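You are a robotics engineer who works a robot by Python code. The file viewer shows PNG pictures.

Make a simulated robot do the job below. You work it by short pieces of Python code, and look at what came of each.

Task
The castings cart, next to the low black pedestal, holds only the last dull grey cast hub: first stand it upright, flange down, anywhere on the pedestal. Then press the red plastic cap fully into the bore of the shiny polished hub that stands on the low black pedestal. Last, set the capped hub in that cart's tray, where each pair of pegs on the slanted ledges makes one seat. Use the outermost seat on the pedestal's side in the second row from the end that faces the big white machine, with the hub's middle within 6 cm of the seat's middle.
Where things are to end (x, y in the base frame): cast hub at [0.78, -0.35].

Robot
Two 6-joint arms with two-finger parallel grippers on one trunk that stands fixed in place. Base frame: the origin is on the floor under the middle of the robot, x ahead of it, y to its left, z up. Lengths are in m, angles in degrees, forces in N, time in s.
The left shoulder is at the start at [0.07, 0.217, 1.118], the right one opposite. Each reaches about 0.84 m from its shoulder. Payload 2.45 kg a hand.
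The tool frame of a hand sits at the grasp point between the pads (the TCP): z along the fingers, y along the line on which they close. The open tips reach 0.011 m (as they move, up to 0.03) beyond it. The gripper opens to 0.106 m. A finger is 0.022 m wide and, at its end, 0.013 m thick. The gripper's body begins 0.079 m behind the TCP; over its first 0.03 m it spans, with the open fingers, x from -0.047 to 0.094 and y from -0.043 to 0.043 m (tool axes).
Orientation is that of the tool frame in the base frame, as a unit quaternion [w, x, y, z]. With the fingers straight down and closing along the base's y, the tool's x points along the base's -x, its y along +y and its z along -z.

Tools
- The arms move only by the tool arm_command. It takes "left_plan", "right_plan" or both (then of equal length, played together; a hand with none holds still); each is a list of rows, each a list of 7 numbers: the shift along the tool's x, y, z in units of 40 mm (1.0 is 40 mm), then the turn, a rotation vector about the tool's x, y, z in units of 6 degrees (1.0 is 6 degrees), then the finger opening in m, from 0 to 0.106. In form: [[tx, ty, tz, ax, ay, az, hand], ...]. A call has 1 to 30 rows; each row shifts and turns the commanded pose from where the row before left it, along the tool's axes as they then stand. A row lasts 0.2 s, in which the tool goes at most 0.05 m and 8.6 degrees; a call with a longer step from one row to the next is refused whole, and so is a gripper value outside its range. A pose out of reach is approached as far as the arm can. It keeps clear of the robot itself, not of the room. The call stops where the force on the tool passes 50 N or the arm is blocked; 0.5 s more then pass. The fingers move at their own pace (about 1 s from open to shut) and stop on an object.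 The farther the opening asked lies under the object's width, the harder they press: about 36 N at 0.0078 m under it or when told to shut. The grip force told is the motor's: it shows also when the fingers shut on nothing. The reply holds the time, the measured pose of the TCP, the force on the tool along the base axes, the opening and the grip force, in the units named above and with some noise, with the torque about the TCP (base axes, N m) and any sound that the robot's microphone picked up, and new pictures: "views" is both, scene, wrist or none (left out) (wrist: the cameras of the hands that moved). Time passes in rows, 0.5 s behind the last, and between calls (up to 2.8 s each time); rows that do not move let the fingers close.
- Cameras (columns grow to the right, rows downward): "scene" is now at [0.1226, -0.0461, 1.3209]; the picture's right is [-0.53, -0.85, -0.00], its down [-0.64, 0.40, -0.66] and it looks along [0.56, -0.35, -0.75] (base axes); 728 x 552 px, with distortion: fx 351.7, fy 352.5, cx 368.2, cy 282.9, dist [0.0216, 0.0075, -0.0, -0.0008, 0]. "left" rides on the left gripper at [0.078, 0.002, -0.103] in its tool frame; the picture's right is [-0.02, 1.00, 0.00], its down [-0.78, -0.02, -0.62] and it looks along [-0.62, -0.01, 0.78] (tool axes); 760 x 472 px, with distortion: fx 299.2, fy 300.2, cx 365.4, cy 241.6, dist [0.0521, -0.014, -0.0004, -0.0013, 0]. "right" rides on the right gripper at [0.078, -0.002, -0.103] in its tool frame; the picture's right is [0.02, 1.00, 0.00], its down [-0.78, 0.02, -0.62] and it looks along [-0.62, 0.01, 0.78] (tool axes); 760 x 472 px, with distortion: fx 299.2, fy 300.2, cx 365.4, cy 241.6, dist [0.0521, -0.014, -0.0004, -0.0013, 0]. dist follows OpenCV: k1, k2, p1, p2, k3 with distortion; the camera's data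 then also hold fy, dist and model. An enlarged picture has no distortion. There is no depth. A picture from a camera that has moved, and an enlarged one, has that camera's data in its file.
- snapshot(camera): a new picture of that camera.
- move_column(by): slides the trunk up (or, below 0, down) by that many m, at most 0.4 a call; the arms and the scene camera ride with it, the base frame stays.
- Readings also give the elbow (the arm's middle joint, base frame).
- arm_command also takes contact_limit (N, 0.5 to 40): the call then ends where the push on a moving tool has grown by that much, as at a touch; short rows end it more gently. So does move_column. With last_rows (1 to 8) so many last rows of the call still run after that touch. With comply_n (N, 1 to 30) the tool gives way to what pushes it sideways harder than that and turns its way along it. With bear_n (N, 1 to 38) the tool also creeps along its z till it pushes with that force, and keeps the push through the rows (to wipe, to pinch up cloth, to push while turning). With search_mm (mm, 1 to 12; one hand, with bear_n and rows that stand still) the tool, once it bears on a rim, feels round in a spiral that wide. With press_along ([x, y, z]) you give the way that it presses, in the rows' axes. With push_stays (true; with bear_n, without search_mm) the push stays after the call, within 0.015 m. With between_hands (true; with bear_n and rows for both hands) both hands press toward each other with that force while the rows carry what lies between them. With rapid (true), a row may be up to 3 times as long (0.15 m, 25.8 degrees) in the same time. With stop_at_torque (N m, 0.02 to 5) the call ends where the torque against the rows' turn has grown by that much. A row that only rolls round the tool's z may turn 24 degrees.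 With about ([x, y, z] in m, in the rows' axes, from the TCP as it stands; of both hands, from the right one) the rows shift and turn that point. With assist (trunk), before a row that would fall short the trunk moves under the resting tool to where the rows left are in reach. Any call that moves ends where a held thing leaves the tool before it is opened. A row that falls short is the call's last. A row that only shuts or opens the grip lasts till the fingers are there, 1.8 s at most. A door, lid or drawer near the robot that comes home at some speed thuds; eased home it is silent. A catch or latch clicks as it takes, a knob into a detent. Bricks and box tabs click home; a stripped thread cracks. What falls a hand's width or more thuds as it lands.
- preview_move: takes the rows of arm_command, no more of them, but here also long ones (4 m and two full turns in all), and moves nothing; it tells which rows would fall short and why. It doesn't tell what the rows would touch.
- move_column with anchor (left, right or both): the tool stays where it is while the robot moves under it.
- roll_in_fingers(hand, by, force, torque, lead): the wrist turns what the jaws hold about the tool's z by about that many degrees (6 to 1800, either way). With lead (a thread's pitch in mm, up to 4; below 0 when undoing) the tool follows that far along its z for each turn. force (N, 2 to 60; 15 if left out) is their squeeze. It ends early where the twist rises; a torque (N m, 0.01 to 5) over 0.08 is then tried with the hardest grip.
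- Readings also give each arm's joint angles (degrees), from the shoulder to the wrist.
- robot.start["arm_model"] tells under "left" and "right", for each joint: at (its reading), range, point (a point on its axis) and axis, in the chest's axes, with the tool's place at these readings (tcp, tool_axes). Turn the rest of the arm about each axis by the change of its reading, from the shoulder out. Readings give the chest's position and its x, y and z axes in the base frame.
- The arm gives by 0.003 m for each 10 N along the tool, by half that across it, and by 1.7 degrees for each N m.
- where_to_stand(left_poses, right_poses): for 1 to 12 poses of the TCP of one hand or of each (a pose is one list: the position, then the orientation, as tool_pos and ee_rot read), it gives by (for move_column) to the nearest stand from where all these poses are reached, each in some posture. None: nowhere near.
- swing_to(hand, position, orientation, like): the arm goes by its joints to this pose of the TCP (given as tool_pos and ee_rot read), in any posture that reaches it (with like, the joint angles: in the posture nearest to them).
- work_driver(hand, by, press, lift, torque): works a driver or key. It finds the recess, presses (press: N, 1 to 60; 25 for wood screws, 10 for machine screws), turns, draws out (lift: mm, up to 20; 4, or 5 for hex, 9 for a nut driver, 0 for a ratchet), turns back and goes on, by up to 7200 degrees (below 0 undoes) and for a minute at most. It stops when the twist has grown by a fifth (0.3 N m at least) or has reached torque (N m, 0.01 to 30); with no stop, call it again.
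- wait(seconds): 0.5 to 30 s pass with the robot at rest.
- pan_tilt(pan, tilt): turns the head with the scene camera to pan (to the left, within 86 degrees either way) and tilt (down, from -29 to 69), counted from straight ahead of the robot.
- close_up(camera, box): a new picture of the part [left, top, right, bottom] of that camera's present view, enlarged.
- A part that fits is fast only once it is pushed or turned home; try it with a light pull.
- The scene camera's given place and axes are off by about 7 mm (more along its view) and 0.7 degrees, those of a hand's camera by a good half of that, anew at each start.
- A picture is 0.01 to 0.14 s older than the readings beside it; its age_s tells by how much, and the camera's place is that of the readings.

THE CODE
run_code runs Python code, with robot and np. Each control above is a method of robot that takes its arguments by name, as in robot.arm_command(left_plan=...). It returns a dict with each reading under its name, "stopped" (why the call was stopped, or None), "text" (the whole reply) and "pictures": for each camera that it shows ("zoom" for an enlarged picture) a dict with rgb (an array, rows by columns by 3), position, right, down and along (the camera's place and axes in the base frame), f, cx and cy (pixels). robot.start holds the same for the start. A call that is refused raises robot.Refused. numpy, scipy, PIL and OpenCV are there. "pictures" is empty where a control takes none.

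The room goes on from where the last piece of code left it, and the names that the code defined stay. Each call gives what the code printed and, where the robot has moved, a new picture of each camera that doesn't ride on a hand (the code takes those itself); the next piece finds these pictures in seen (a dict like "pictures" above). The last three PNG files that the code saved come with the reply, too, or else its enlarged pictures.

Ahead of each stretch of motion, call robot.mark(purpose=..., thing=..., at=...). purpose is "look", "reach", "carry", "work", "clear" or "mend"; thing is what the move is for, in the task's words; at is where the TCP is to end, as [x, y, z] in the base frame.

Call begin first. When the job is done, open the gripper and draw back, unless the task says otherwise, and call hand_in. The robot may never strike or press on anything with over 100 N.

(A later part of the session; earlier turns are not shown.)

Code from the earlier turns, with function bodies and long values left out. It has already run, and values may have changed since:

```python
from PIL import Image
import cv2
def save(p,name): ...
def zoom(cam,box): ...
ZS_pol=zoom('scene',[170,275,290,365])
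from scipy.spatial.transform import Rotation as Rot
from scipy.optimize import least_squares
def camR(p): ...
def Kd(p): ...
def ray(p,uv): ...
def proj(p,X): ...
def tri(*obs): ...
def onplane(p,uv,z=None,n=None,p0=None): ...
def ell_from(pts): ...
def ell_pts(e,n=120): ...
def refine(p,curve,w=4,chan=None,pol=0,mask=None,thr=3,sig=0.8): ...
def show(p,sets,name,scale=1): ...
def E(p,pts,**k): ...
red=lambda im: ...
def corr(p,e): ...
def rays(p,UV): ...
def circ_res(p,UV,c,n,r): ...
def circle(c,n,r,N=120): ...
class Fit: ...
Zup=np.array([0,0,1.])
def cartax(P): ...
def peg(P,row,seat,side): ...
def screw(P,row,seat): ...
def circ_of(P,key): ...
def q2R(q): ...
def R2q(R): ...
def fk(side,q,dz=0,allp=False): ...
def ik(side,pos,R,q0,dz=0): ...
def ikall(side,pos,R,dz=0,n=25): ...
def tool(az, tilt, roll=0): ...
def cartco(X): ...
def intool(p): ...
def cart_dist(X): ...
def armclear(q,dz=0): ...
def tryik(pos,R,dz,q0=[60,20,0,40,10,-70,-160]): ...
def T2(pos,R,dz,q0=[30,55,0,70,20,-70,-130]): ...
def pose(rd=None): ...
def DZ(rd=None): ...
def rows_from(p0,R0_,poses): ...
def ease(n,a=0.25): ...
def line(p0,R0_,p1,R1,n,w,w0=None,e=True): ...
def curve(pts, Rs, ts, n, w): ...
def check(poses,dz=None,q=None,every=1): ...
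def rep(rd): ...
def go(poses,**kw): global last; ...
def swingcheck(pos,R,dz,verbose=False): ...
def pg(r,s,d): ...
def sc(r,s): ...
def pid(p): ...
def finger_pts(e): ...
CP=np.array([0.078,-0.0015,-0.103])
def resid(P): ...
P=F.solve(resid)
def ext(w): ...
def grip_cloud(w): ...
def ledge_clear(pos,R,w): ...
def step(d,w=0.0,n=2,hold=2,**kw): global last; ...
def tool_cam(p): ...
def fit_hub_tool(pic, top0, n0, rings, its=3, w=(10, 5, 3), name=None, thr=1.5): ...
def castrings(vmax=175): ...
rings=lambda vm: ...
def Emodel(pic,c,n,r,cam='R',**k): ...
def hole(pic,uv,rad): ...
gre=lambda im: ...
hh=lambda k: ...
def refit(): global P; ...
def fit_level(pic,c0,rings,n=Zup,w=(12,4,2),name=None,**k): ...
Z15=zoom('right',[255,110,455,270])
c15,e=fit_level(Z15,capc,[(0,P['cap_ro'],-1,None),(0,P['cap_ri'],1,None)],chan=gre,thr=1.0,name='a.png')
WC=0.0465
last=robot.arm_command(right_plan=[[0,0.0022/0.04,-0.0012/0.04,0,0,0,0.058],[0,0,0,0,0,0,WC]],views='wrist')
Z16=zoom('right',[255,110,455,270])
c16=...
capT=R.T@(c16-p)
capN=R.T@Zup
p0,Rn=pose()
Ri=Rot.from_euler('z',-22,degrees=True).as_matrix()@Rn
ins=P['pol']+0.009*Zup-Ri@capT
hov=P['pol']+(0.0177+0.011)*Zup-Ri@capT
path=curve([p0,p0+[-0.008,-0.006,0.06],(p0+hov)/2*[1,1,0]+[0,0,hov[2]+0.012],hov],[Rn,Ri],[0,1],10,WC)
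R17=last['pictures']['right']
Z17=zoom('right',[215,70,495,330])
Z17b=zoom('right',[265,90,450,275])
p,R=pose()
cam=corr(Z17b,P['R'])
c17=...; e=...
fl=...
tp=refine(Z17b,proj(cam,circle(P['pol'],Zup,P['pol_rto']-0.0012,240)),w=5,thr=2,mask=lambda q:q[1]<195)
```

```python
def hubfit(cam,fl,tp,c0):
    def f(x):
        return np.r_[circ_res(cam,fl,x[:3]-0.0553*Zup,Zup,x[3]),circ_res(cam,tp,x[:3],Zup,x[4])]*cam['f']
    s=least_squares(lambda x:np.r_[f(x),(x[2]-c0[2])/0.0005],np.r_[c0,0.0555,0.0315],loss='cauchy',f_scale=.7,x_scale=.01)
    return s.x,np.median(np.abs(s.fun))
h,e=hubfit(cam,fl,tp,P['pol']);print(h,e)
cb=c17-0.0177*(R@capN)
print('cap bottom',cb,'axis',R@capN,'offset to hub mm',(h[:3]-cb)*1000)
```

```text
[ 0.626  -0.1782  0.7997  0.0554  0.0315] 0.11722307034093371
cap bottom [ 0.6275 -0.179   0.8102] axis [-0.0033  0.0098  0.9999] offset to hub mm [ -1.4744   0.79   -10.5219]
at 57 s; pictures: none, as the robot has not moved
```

```python
def measure(name='a.png'):
    Z=zoom('right',[255,80,460,285]);p,R=pose();cam=corr(Z,P['R']);k=Z['f']/Z17b['f']
    c,e=fit_level(Z,p+R@capT,[(0,P['cap_ro'],-1,lambda q:not(195<q[1]<360)),(0,P['cap_ri'],1,None)],chan=red,thr=1.0,w=(8,3,2))
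    fl=refine(Z,proj(cam,circle(h[:3]-0.0553*Zup,Zup,h[3],240)),w=5,pol=-1,thr=2,mask=lambda q:q[1]<190 or (q[1]>362 and abs(q[0]-380)>70))
    tp=refine(Z,proj(cam,circle(h[:3],Zup,h[4],240)),w=4,thr=2,mask=lambda q:q[1]<190)
    s=least_squares(lambda x:np.r_[np.r_[circ_res(cam,fl,x-0.0553*Zup,Zup,h[3]),circ_res(cam,tp,x,Zup,h[4])]*cam['f'],(x[2]-h[2])/0.0005],h[:3],loss='cauchy',f_scale=.7,x_scale=.01)
    show(Z,[fl,tp,proj(cam,circle(c,Zup,P['cap_ri'],40)),proj(cam,circle(s.x,Zup,h[4],40))],name,2)
    print('cap',c,round(e,2),'hub',s.x,round(float(np.median(np.abs(s.fun))),2),'cap top minus hub top mm',np.round((c-s.x)*1000,1),'cap in tool',R.T@(c-p))
    return c,s.x
robot.mark(purpose='carry',thing='red plastic cap',at=[float(x) for x in pose()[0]+[-0.0015,0.0008,-0.02]])
step([-0.0015,0.0008,-0.0075],w=WC,n=2,hold=0)
c,hc=measure()
```

```text
t 57.9 stopped None pos [ 0.6217 -0.1743  0.8427] F [-0.8, 0.2, 0.3] M [-0.01, 0.01, 0.0] w 0.0492 gf 7.7 q [42.8, -13.3, 0.0, 87.4, -23.5, -112.0, -155.1] dz -0.0641
  > right joints allow a turn about the tool's z of: [320.0, -10.0]
cap [ 0.6257 -0.1761  0.8224] 0.45 hub [ 0.6267 -0.1768  0.8011] 0.18 cap top minus hub top mm [-1.   0.6 21.3] cap in tool [-0.0029 -0.0003  0.0206]
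at 58 s; pictures: scene, a.png
```

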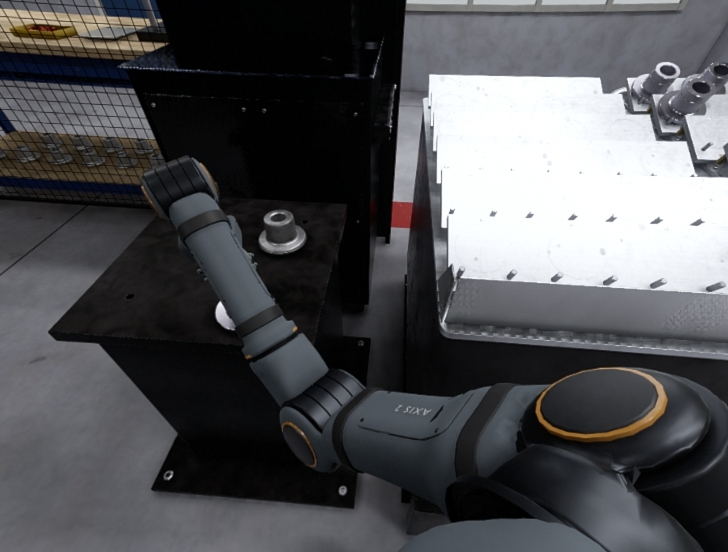

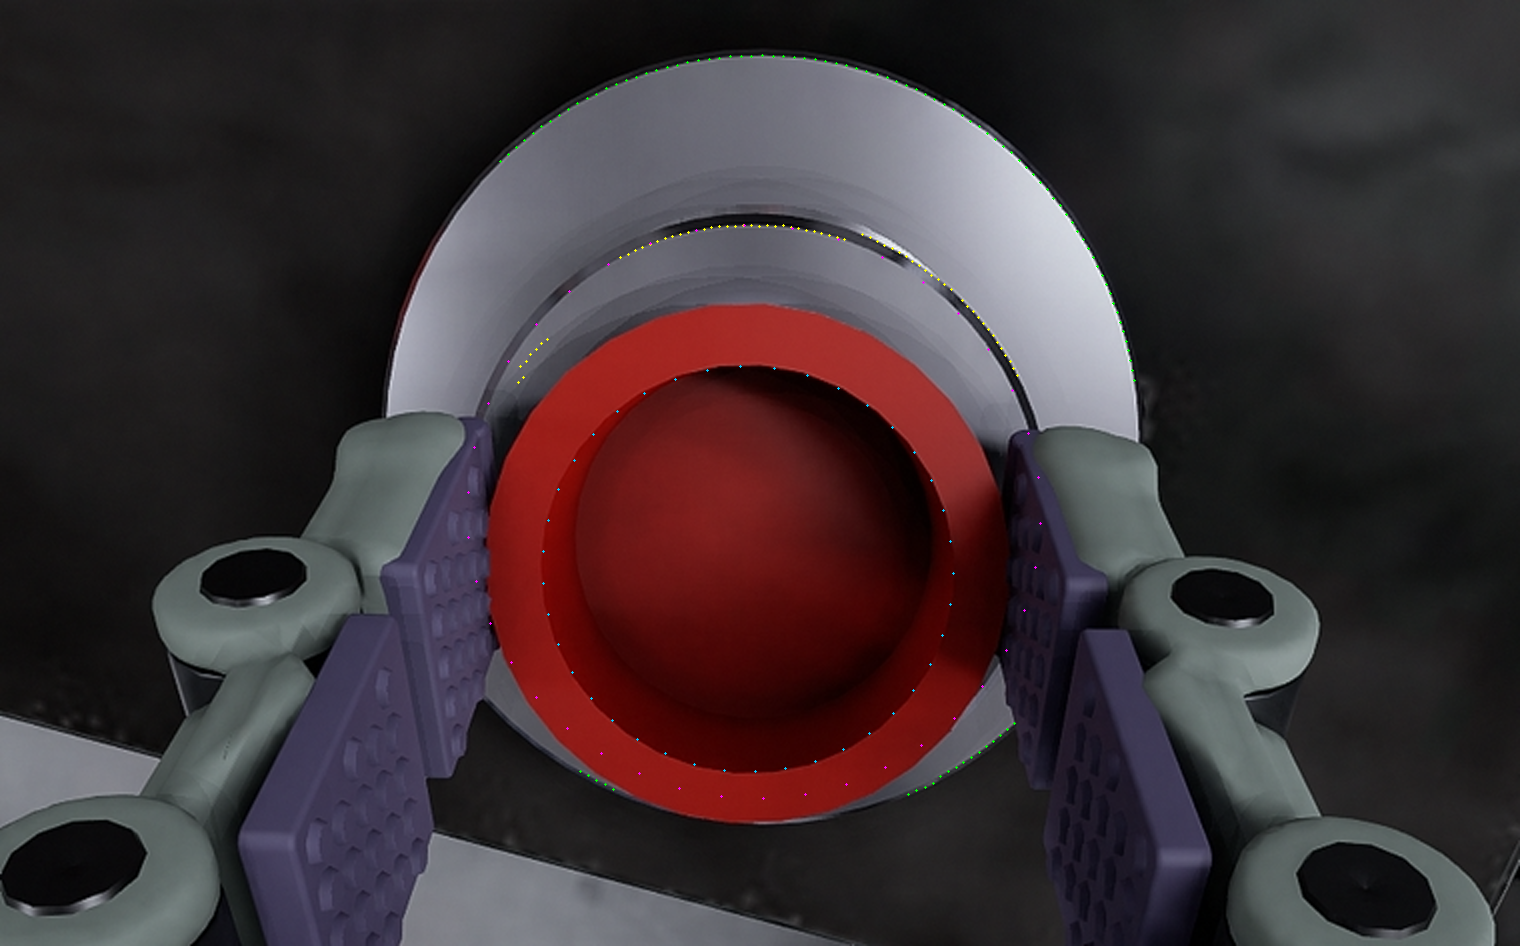

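```python
p,R=pose()
def row(d,w): return [float(x) for x in R.T@np.array(d)/0.04]+[0,0,0,w]
rows=[row([0.0009,-0.0005,-0.0015],WC)]+[row([0,0,-0.002],WC)]*6
last=robot.arm_command(right_plan=rows,contact_limit=5);rep(last)
c,hc=measure()
```

```text
t 59.9 stopped stopped in row 7 (right hand): the force on the tool changed by as much as was asked; the commanded pose now lies on the row's line, as far along as the tool got pos [ 0.6223 -0.1741  0.8335] F [-1.4, -1.1, -1.9] M [-0.06, 0.09, -0.01] w 0.0488 gf 7.4 q [42.0, -13.1, 0.0, 87.0, -23.3, -111.1, -154.8] dz -0.0642
  > right joints allow a turn about the tool's z of: [320.0, -10.0]
  > stopped in row 7 (right hand): the force on the tool changed by as much as was asked; the commanded pose now lies on the row's line, as far along as the tool got
cap [ 0.6245 -0.1755  0.8088] 0.61 hub [ 0.6266 -0.1767  0.8013] 0.3 cap top minus hub top mm [-2.1  1.1  7.5] cap in tool [-0.0061  0.0002  0.0241]
at 60 s; pictures: scene, a.png
```

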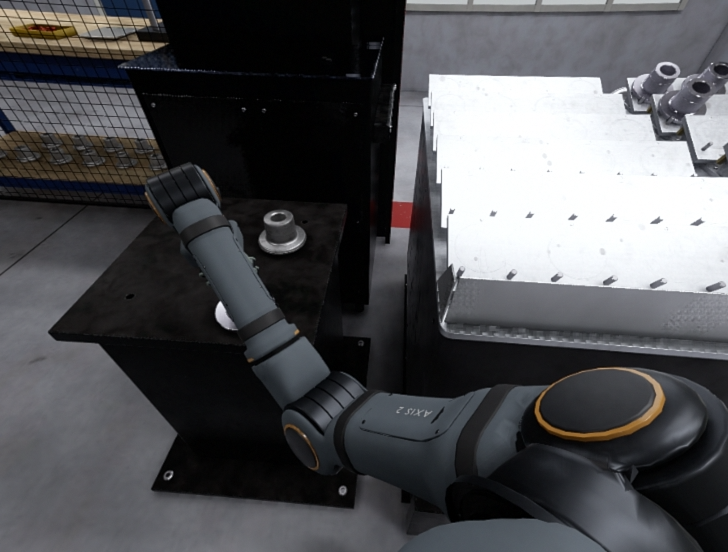

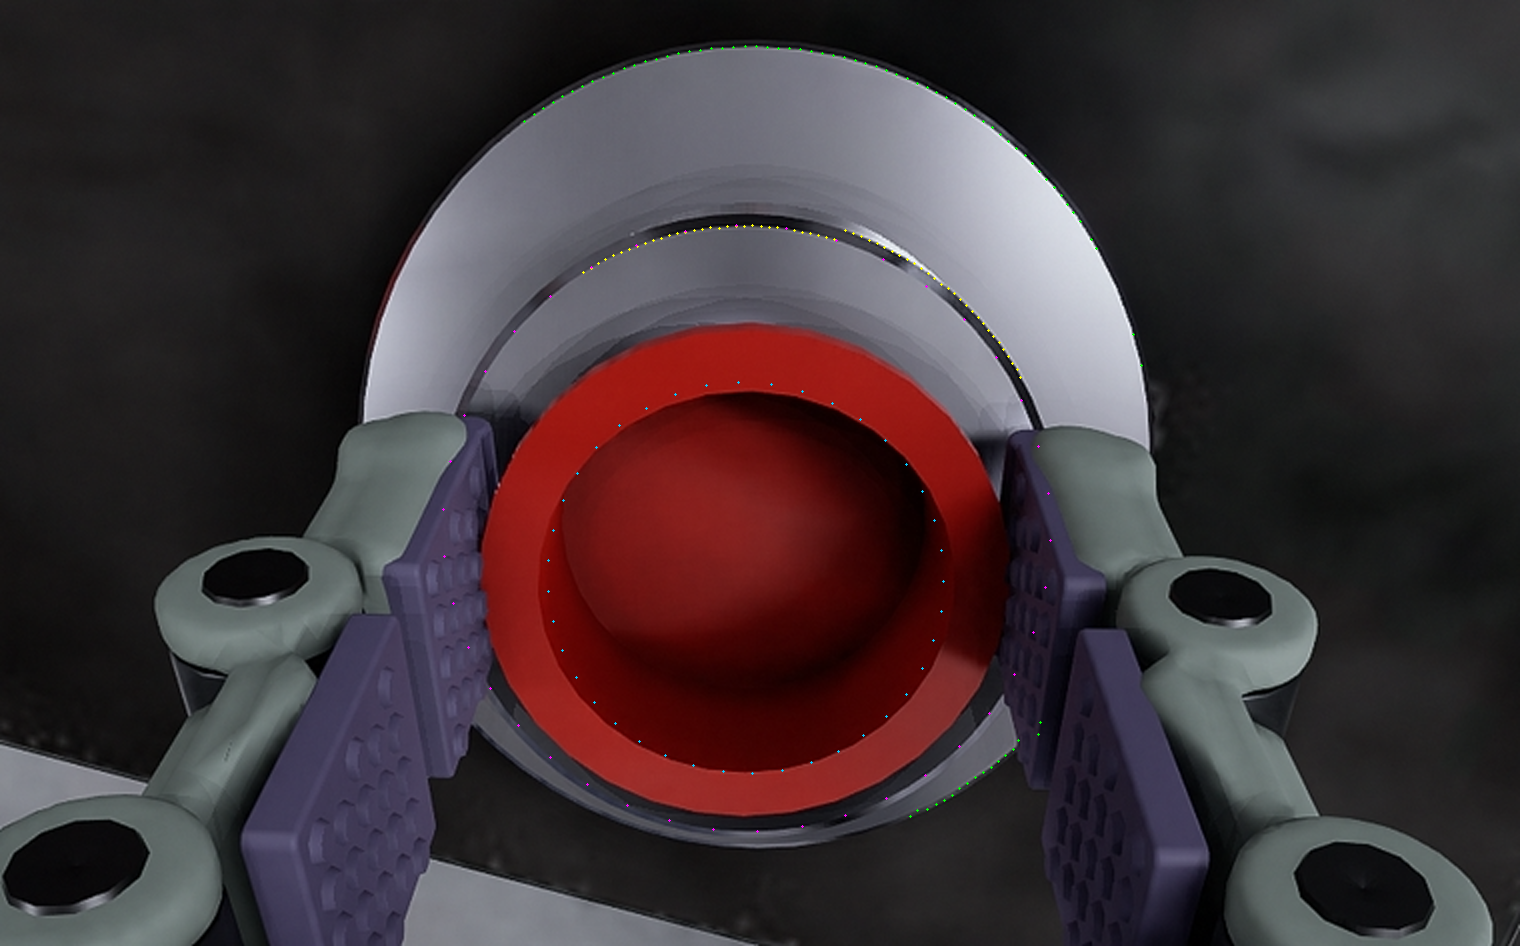

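```python
def fit_cap(Z,c0,n0,name='a.png',mask=lambda q:not(195<q[1]<360),ws=(8,4,2)):
    cam=corr(Z,P['R']);x=np.r_[c0,n0[:2]/n0[2]]
    nn=lambda x:np.r_[x[3:],1]/np.linalg.norm(np.r_[x[3:],1])
    for w in ws:
        eo=refine(Z,proj(cam,circle(x[:3],nn(x),P['cap_ro'],200)),w=w,pol=-1,chan=red,thr=1.5,mask=mask)
        ei=refine(Z,proj(cam,circle(x[:3],nn(x),P['cap_ri'],200)),w=w,pol=1,chan=lambda im:im[...,0],thr=1.5)
        s=least_squares(lambda x:np.r_[circ_res(cam,eo,x[:3],nn(x),P['cap_ro']),circ_res(cam,ei,x[:3],nn(x),P['cap_ri'])]*cam['f'],x,loss='cauchy',f_scale=1,x_scale=[.01]*3+[.3]*2);x=s.x
    show(Z,[eo,ei,proj(cam,circle(x[:3],nn(x),P['cap_ro'],40)),proj(cam,circle(x[:3]-0.0155*nn(x),nn(x),0.0185,40))],name,2)
    return x[:3],nn(x),float(np.median(np.abs(s.fun)))
fw=np.array([np.cos(np.radians(-30)),np.sin(np.radians(-30)),0]);lf=np.cross(Zup,fw);RH=np.c_[fw,lf,Zup]
cc,cn,e=fit_cap(Z17b,c17,Zup,name='b.png');print('before',(cc-h[:3])@RH*1000,cn@RH,e)
Z18=zoom('right',[255,80,460,285])
cc,cn,e=fit_cap(Z18,c+[0,0,0.003],Zup-0.2*fw);print('now',(cc-hc)@RH*1000,cn@RH,e,np.degrees(np.arccos(cn[2])))
p,R=pose();print(R.T@(cc-p))
ZL=zoom('left',[0,200,260,400]);save(ZL,'c.png')
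```

```text
before [ 1.6099  0.2539 28.9182] [-0.0255  0.0087  0.9996] 0.4819404820888247
now [-2.0155 -0.426  13.9766] [-0.2274 -0.0484  0.9726] 0.23936574059492344 13.442843106379698
[-0.0034  0.0005  0.0182]
at 60 s; pictures: b.png, a.png, c.png
```

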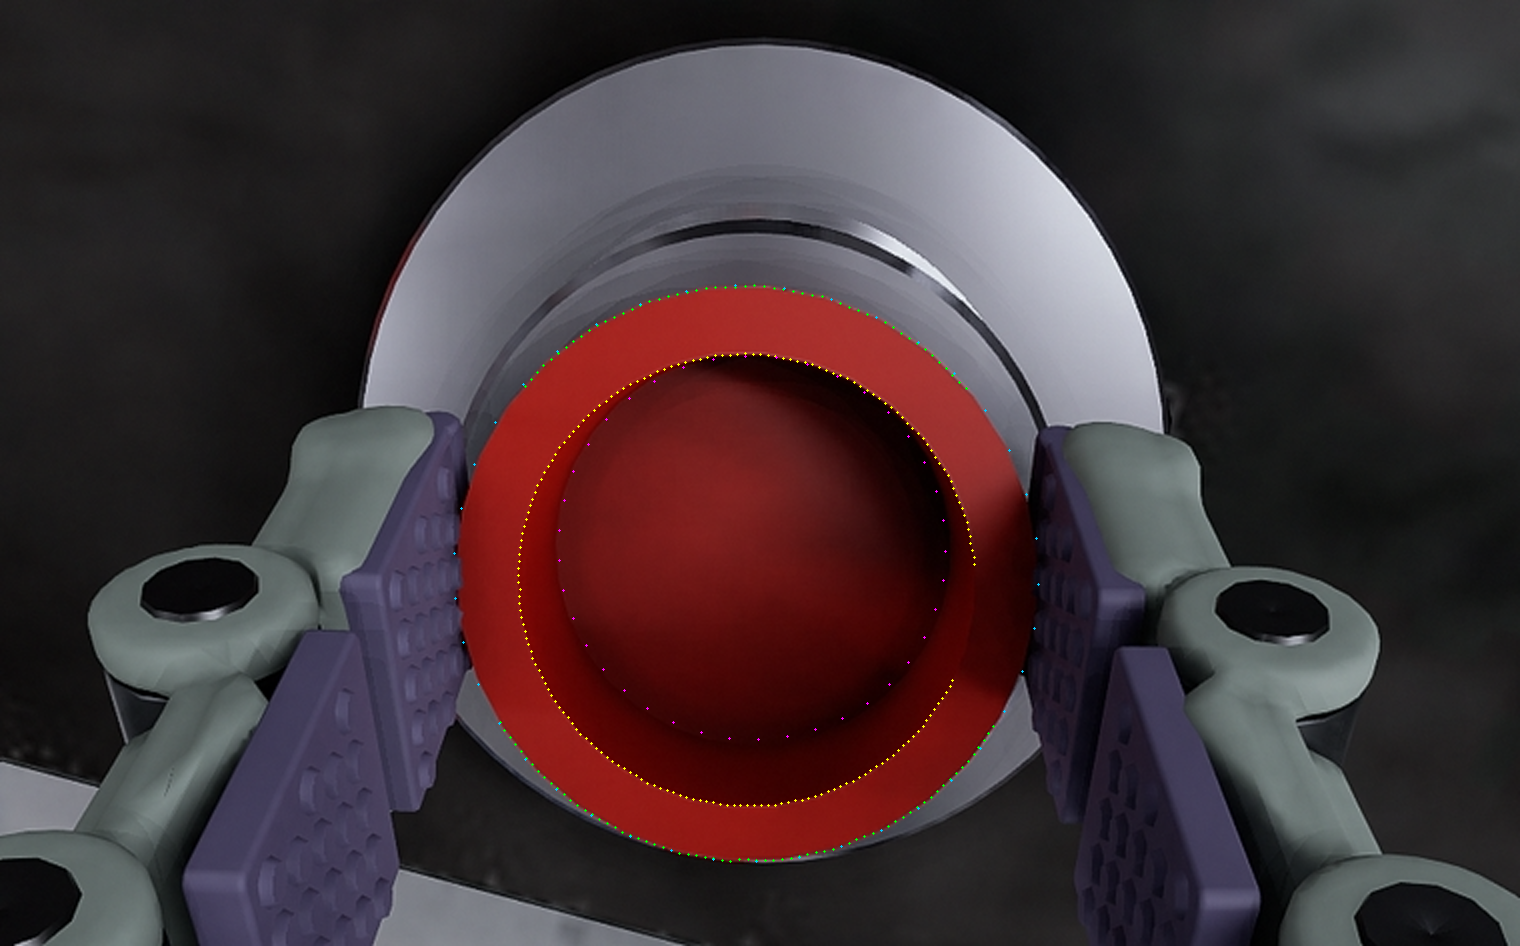

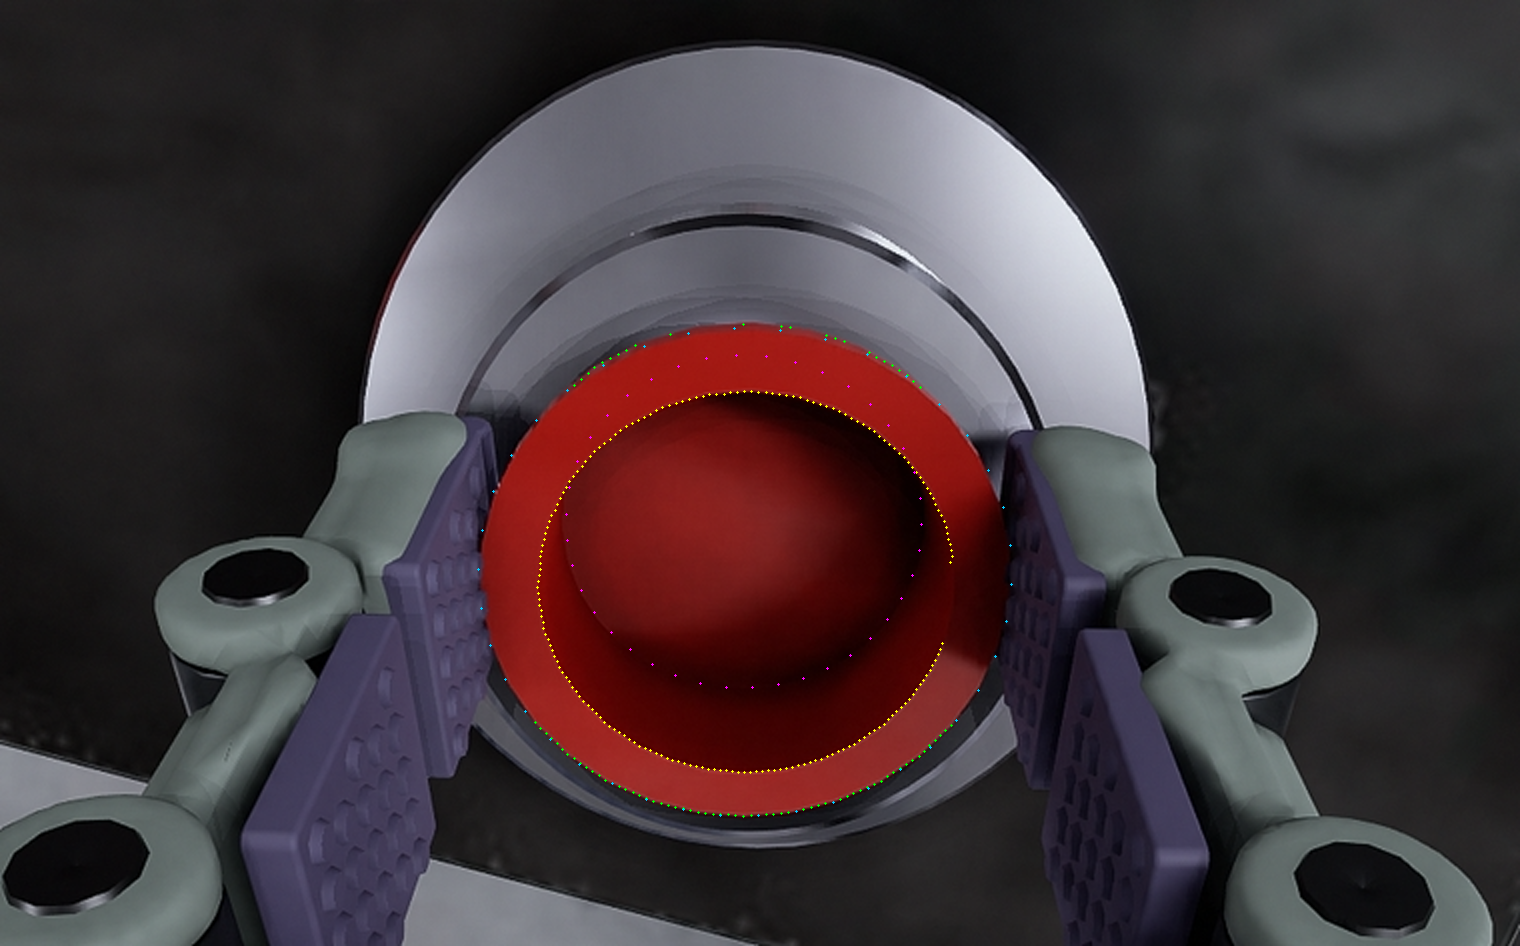

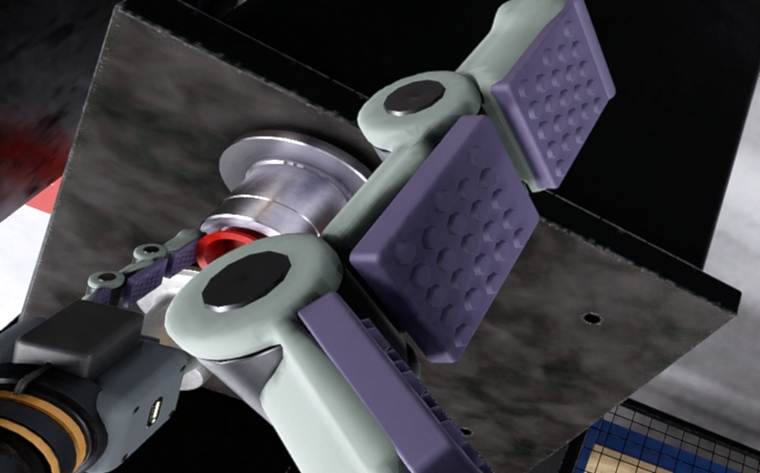

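```python
p,R=pose()
for dz in (0.0,0.035,0.06): print(dz,T2(p+[0,0,.012],tool(-30,6,180),dz,[42,-13,0,87,-23,-111,-155]),T2(p,tool(-30,0,180),dz,[42,-13,0,87,-23,-111,-155]))
robot.mark(purpose='mend',thing='red plastic cap',at=[float(x) for x in p+[0,0,0.014]])
WC=0.0425
last=robot.arm_command(right_plan=[row([0,0,0.005],0.0465),row([0,0,0.009],0.0465),[0,0,0,0,0,0,WC]]);rep(last)
last=robot.move_column(by=0.1,anchor='right');rep(last)
def hubnow(Z):
    cam=corr(Z,P['R']);x=hc.copy()
    for w in (10,4):
        fl=refine(Z,proj(cam,circle(x-0.0553*Zup,Zup,h[3],240)),w=w,pol=-1,thr=3,mask=lambda q:q[1]<190 or (q[1]>350 and abs(q[0]-380)>70 and abs(q[0]-380)<125))
        tp=refine(Z,proj(cam,circle(x,Zup,h[4],240)),w=min(w,4),thr=2,mask=lambda q:q[1]<170)
        s=least_squares(lambda x:np.r_[np.r_[circ_res(cam,fl,x-0.0553*Zup,Zup,h[3]),circ_res(cam,tp,x,Zup,h[4])]*cam['f'],(x[2]-0.8005)/0.0005],x,loss='cauchy',f_scale=.7,x_scale=.01);x=s.x
    show(Z,[fl,tp,proj(cam,circle(x,Zup,h[4],40)),proj(cam,circle(x-0.0553*Zup,Zup,h[3],40))],'b.png',2)
    return x
capT=R.T@(cc-p);capN=R.T@cn
def measure2():
    global capT,capN
    Z=zoom('right',[255,80,460,285]);p,R=pose()
    cc,cn,e=fit_cap(Z,p+R@capT,R@capN);x=hubnow(Z);capT=R.T@(cc-p);capN=R.T@cn
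    print('hub',x,'cap top',np.round((cc-x)@RH*1000,2),'axis',cn@RH,'bottom',np.round((cc-0.0177*cn-x)@RH*1000,2),'e',round(e,2),'in tool',capT,capN)
    return cc,cn,x
cc,cn,hx=measure2()
```

```text
0.0 [  46   -7   71   -9 -113 -149] e0 c0.113 [  50   -5   64   -4 -114 -147] e0 c0.111
0.035 [  44   -7   70   -9 -108 -149] e0 c0.124 [  47   -5   62   -4 -109 -147] e0 c0.124
0.06 [  42   -7   68   -9 -105 -148] e0 c0.134 [  46   -5   59   -4 -105 -147] e0 c0.134
t 61.1 stopped None pos [ 0.6236 -0.1741  0.8475] F [0.3, -0.1, 0.5] M [-0.01, -0.01, -0.01] w 0.0488 gf 22.9 q [43.8, -13.1, 0.0, 86.9, -23.4, -112.5, -155.1] dz -0.0641
  > right joints allow a turn about the tool's z of: [320.0, -10.0]
t 63.2 stopped None pos [ 0.6223 -0.1743  0.8467] F [0.0, -0.8, -0.8] M [-0.01, -0.02, -0.03] w 0.0488 gf 23.5 q [33.8, -12.5, 0.0, 83.8, -22.1, -99.9, -152.2] dz 0.0337
hub [ 0.6262 -0.1764  0.8018] cap top [-0.81  0.35 27.17] axis [-0.1972 -0.0428  0.9794] bottom [2.69 1.1  9.84] e 0.45 in tool [-0.0027 -0.0004  0.0179] [ 0.1537  0.0416 -0.9872]
at 63 s; pictures: scene, a.png, b.png
```

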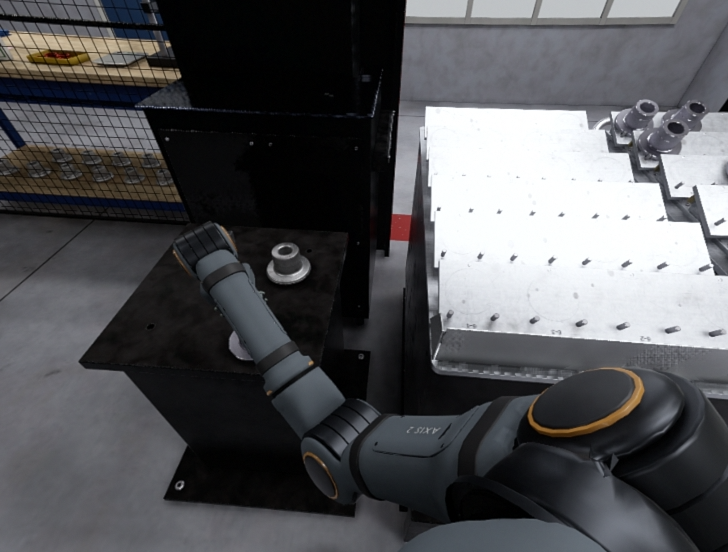

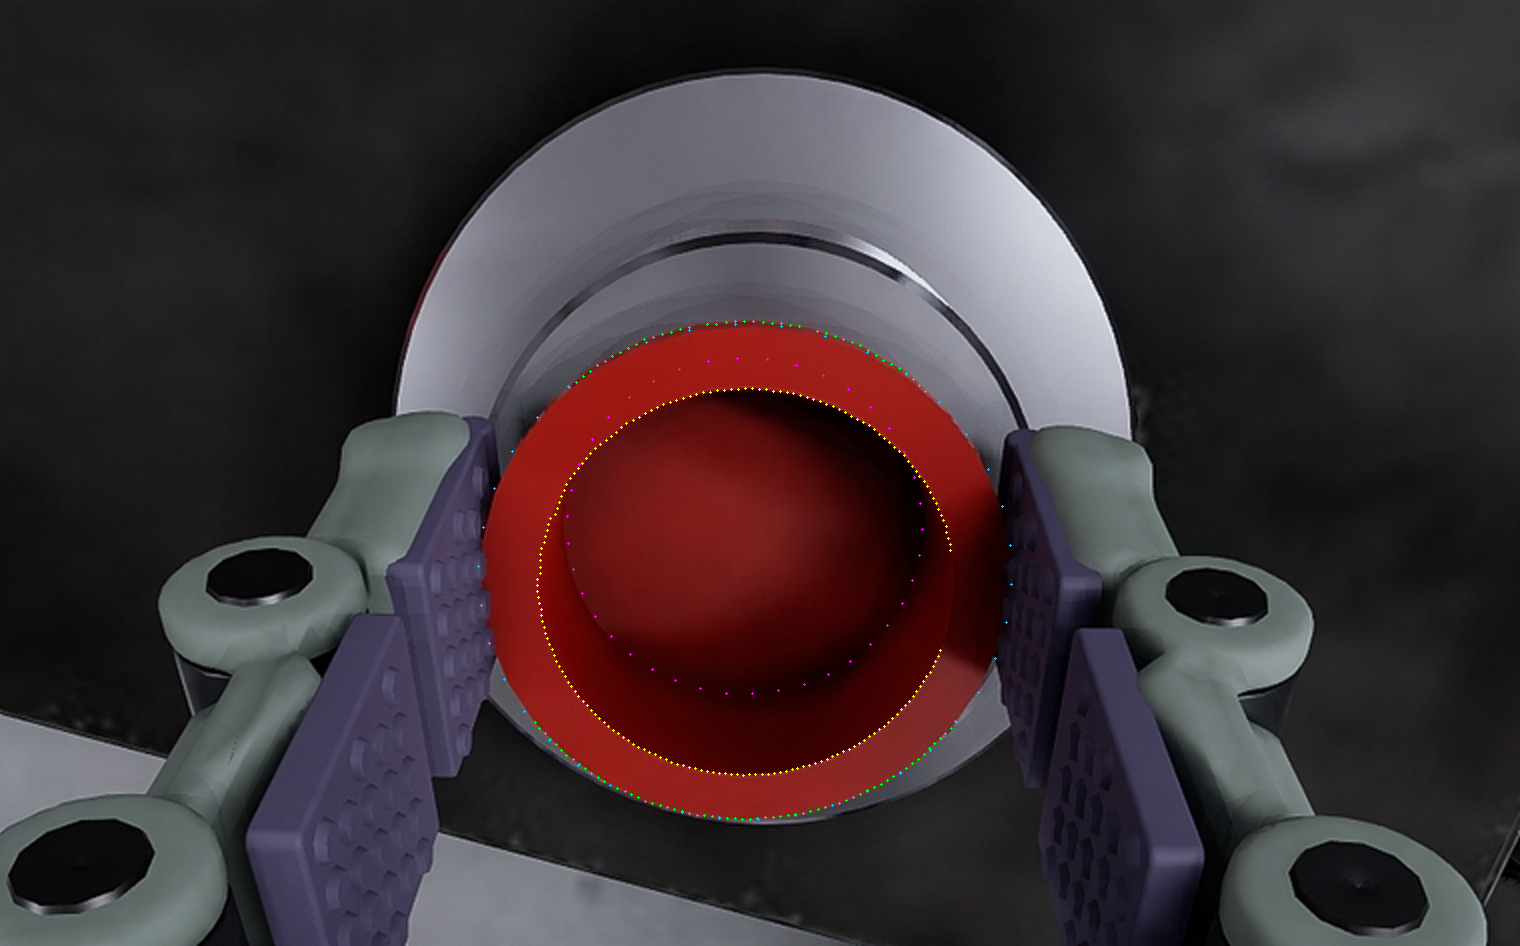

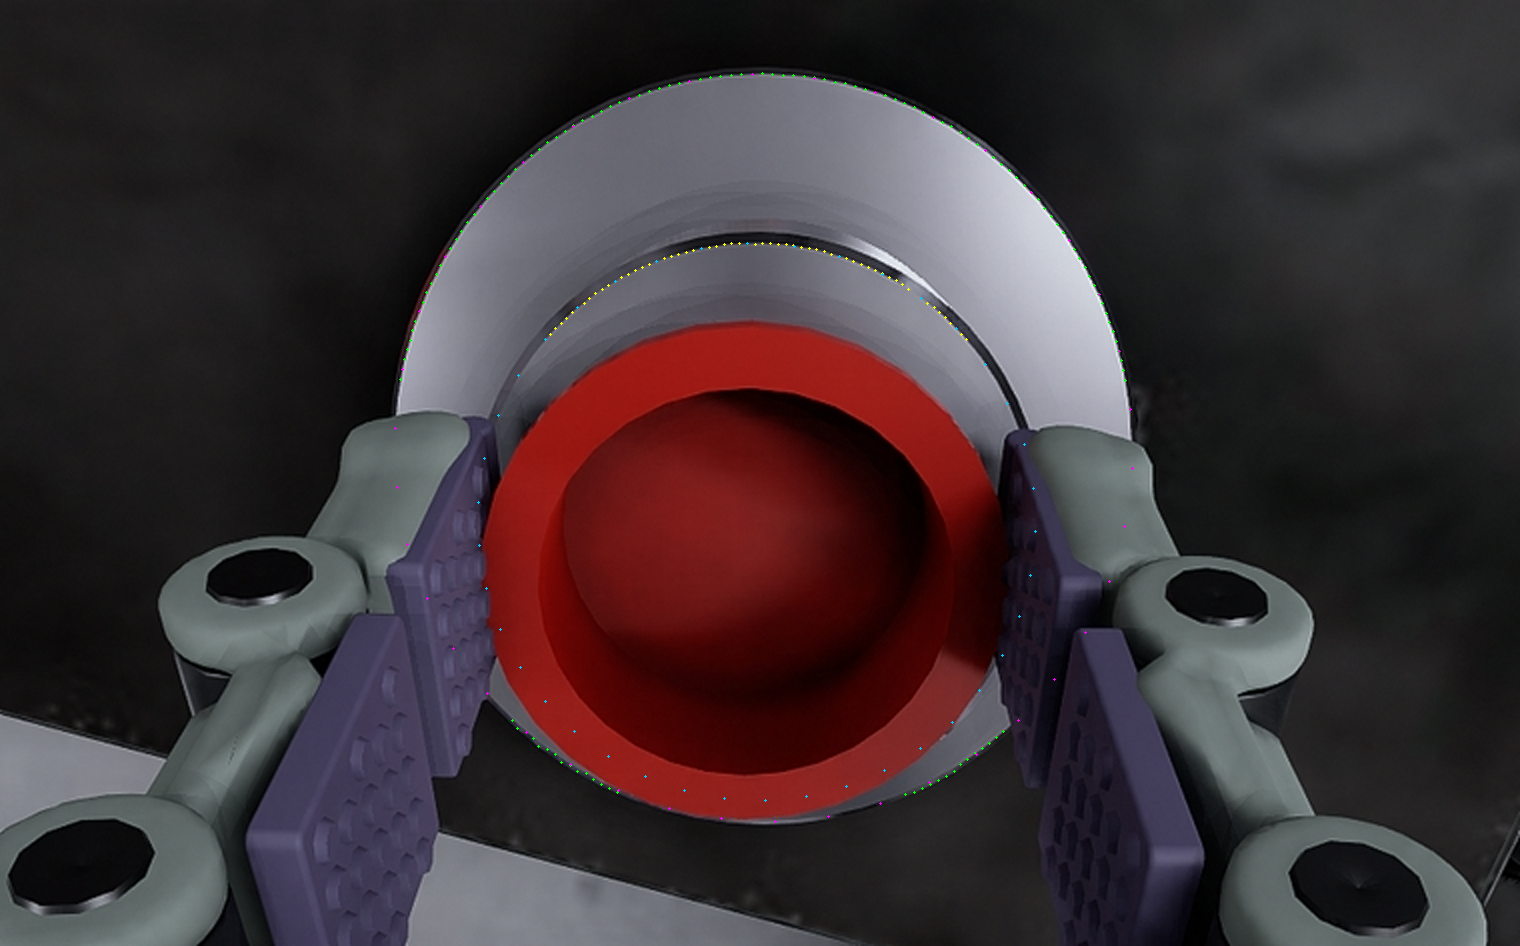

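```python
Rch=lambda im:im[...,0]
def floor_edges(Z,cam,c,n,d,r,w,ci):
    cur=proj(cam,circle(c-d*n,n,r,200));inner=proj(cam,circle(ci,n,P['cap_ri']-0.0008,200)).astype(np.float32)
    return refine(Z,cur,w=w,chan=lambda im:np.log(im[...,0]+5)*50,thr=0.25,sig=1.2,mask=lambda q:cv2.pointPolygonTest(inner,(float(q[0]),float(q[1])),True)>w*0.6)
cam=corr(Z15,P['R']);d,rf=0.0157,0.0189
for w in (5,3,2):
    ef=floor_edges(Z15,cam,c15,Zup,d,rf,w,c15)
    s=least_squares(lambda x:circ_res(cam,ef,c15+[x[2]*np.sin(np.radians(8)),x[2]*np.cos(np.radians(8)),-x[0]],Zup,x[1])*cam['f'],[d,rf,0],loss='cauchy',x_scale=.01);d,rf=s.x[:2]
print(s.x,np.median(np.abs(s.fun)))
show(Z15,[ef,proj(cam,circle(c15-d*Zup,Zup,rf,40))],'a.png',2)
# outer lower edge of the cap, seen from the side in the head picture
cs=corr(ZS_pol,P['S']);eb=refine(ZS_pol,proj(cs,circle(P['cap']-0.0175*Zup,Zup,0.0205,200)),w=6,pol=-1,chan=red,thr=1,mask=lambda q:q[1]>303 or (q[0]>172 and q[1]>262))
s=least_squares(lambda x:circ_res(cs,eb,P['cap']-x[0]*Zup,Zup,x[1])*cs['f'],[.0175,.0205],loss='cauchy',x_scale=.01);print('cap height, bottom radius',s.x,np.median(np.abs(s.fun)))
im=show(ZS_pol,[eb],None,3);Image.fromarray(im[500:1020,60:660]).save('b.png')
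```

```text
[0.0163 0.0192 0.0001] 0.3809867890308698
cap height, bottom radius [0.0168 0.0205] 0.23372993805388176
at 63 s; pictures: a.png, b.png
```

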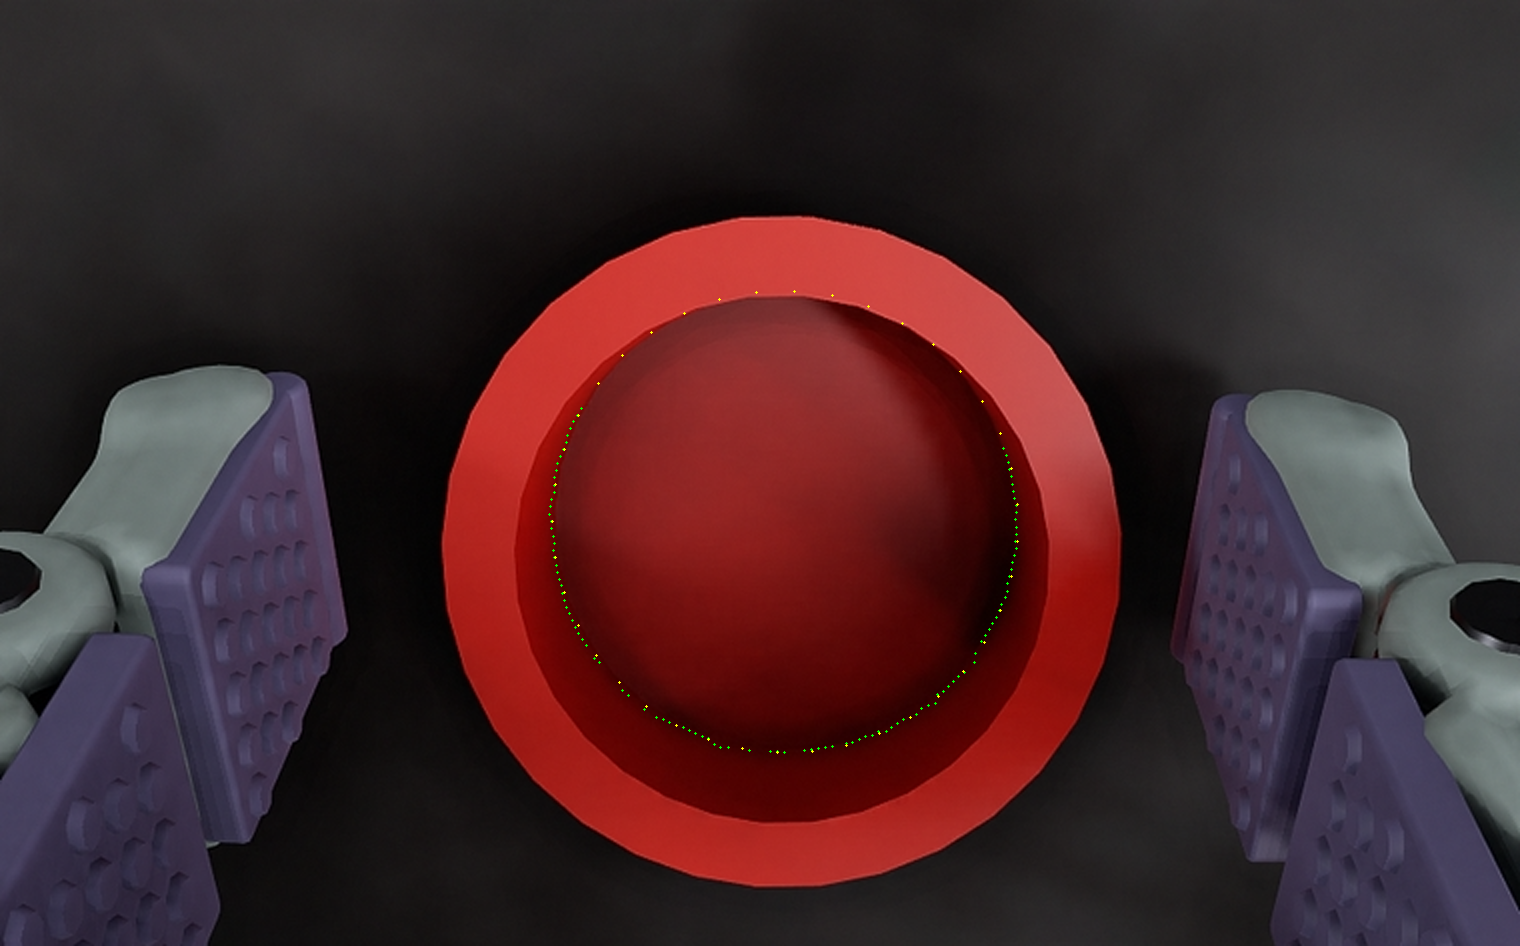

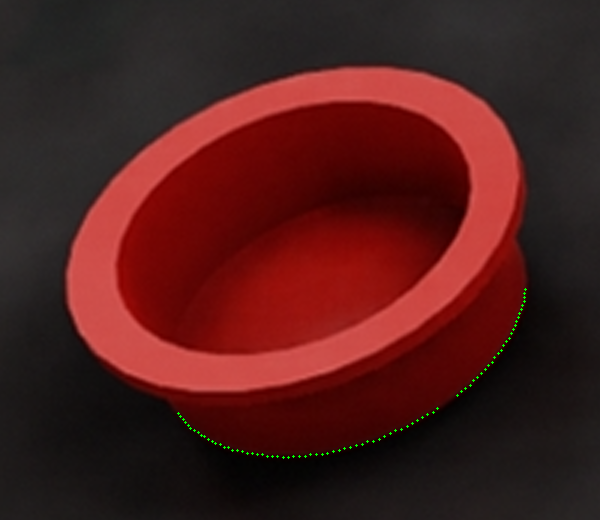

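```python
FD,FR,CH=0.0160,0.0192,0.0170
def fit_cap(Z,c0,n0,name='a.png',mask=lambda q:q[1]>360,ws=(6,4,2)):
    cam=corr(Z,P['R']);x=np.r_[c0,n0[:2]/n0[2]]
    nn=lambda x:np.r_[x[3:],1]/np.linalg.norm(np.r_[x[3:],1])
    for w in ws:
        eo=refine(Z,proj(cam,circle(x[:3],nn(x),P['cap_ro'],200)),w=w,pol=-1,chan=red,thr=1.5,mask=mask)
        ei=refine(Z,proj(cam,circle(x[:3],nn(x),P['cap_ri'],200)),w=w,pol=1,chan=Rch,thr=1.5)
        ef=floor_edges(Z,cam,x[:3],nn(x),FD,FR,min(w,4),x[:3])
        s=least_squares(lambda x:np.r_[circ_res(cam,eo,x[:3],nn(x),P['cap_ro']),circ_res(cam,ei,x[:3],nn(x),P['cap_ri']),circ_res(cam,ef,x[:3]-FD*nn(x),nn(x),FR)]*cam['f'],x,loss='cauchy',f_scale=1,x_scale=[.01]*3+[.3]*2);x=s.x
    show(Z,[eo,ei,proj(cam,circle(x[:3],nn(x),P['cap_ro'],40)),proj(cam,circle(x[:3]-FD*nn(x),nn(x),FR,40)),ef],name,2)
    return x[:3],nn(x),float(np.median(np.abs(s.fun)))
def measure2():
    global capT,capN,hc
    Z=zoom('right',[255,80,460,285]);p,R=pose()
    cc,cn,e=fit_cap(Z,p+R@capT,R@capN);x=hubnow(Z);capT=R.T@(cc-p);capN=R.T@cn;hc=x
    print('hub',x,'cap top',np.round((cc-x)@RH*1000,2),'axis',cn@RH,'bottom',np.round((cc-CH*cn-x)@RH*1000,2),'e',round(e,2),'in tool',capT,capN)
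    return cc,cn,x
cc,cn,hx=measure2()
p0,Rn=pose()
ax=np.cross(cn,Zup);Rl=Rot.from_rotvec(ax/np.linalg.norm(ax)*np.arcsin(np.linalg.norm(ax))).as_matrix()@Rn
tgt=hx+(CH+0.005)*Zup-Rl@capT
print(T2(tgt,Rl,DZ(),last['right_joint angles']),np.degrees(np.arccos(-Rl[2,2])))
robot.mark(purpose='carry',thing='red plastic cap',at=[float(x) for x in tgt-[0,0,0.011]])
go(line(p0,Rn,tgt,Rl,4,WC)+[(tgt,Rl,WC)])
cc,cn,hx=measure2()
```

```text
hub [ 0.6262 -0.1764  0.8018] cap top [-0.93  0.35 26.48] axis [-0.1775 -0.0589  0.9824] bottom [2.08 1.35 9.78] e 0.39 in tool [-0.003  -0.0005  0.0185] [ 0.1732  0.0578 -0.9832]
[  43   -9   70  -16 -106 -150] e0 c0.132 10.518127116520084
t 64.4 stopped None pos [ 0.6263 -0.1766  0.8444] F [0.6, 0.3, -0.2] M [0.01, 0.0, -0.01] w 0.0488 gf 22.8 q [42.6, -8.9, 0.0, 71.2, -15.3, -106.8, -150.4] dz 0.0337
  > right joints allow a turn about the tool's z of: [320.0, -20.0]
  err mm [-0.1 -0.8  1.8] deg [ 0.33 -0.1  -0.1 ]
hub [ 0.6256 -0.1777  0.8007] cap top [ 0.15 -0.66 24.43] axis [-0.0233 -0.0006  0.9997] bottom [ 0.54 -0.65  7.44] e 0.33 in tool [-0.0033  0.001   0.019 ] [ 0.149   0.0523 -0.9875]
at 64 s; pictures: scene, a.png, b.png
```

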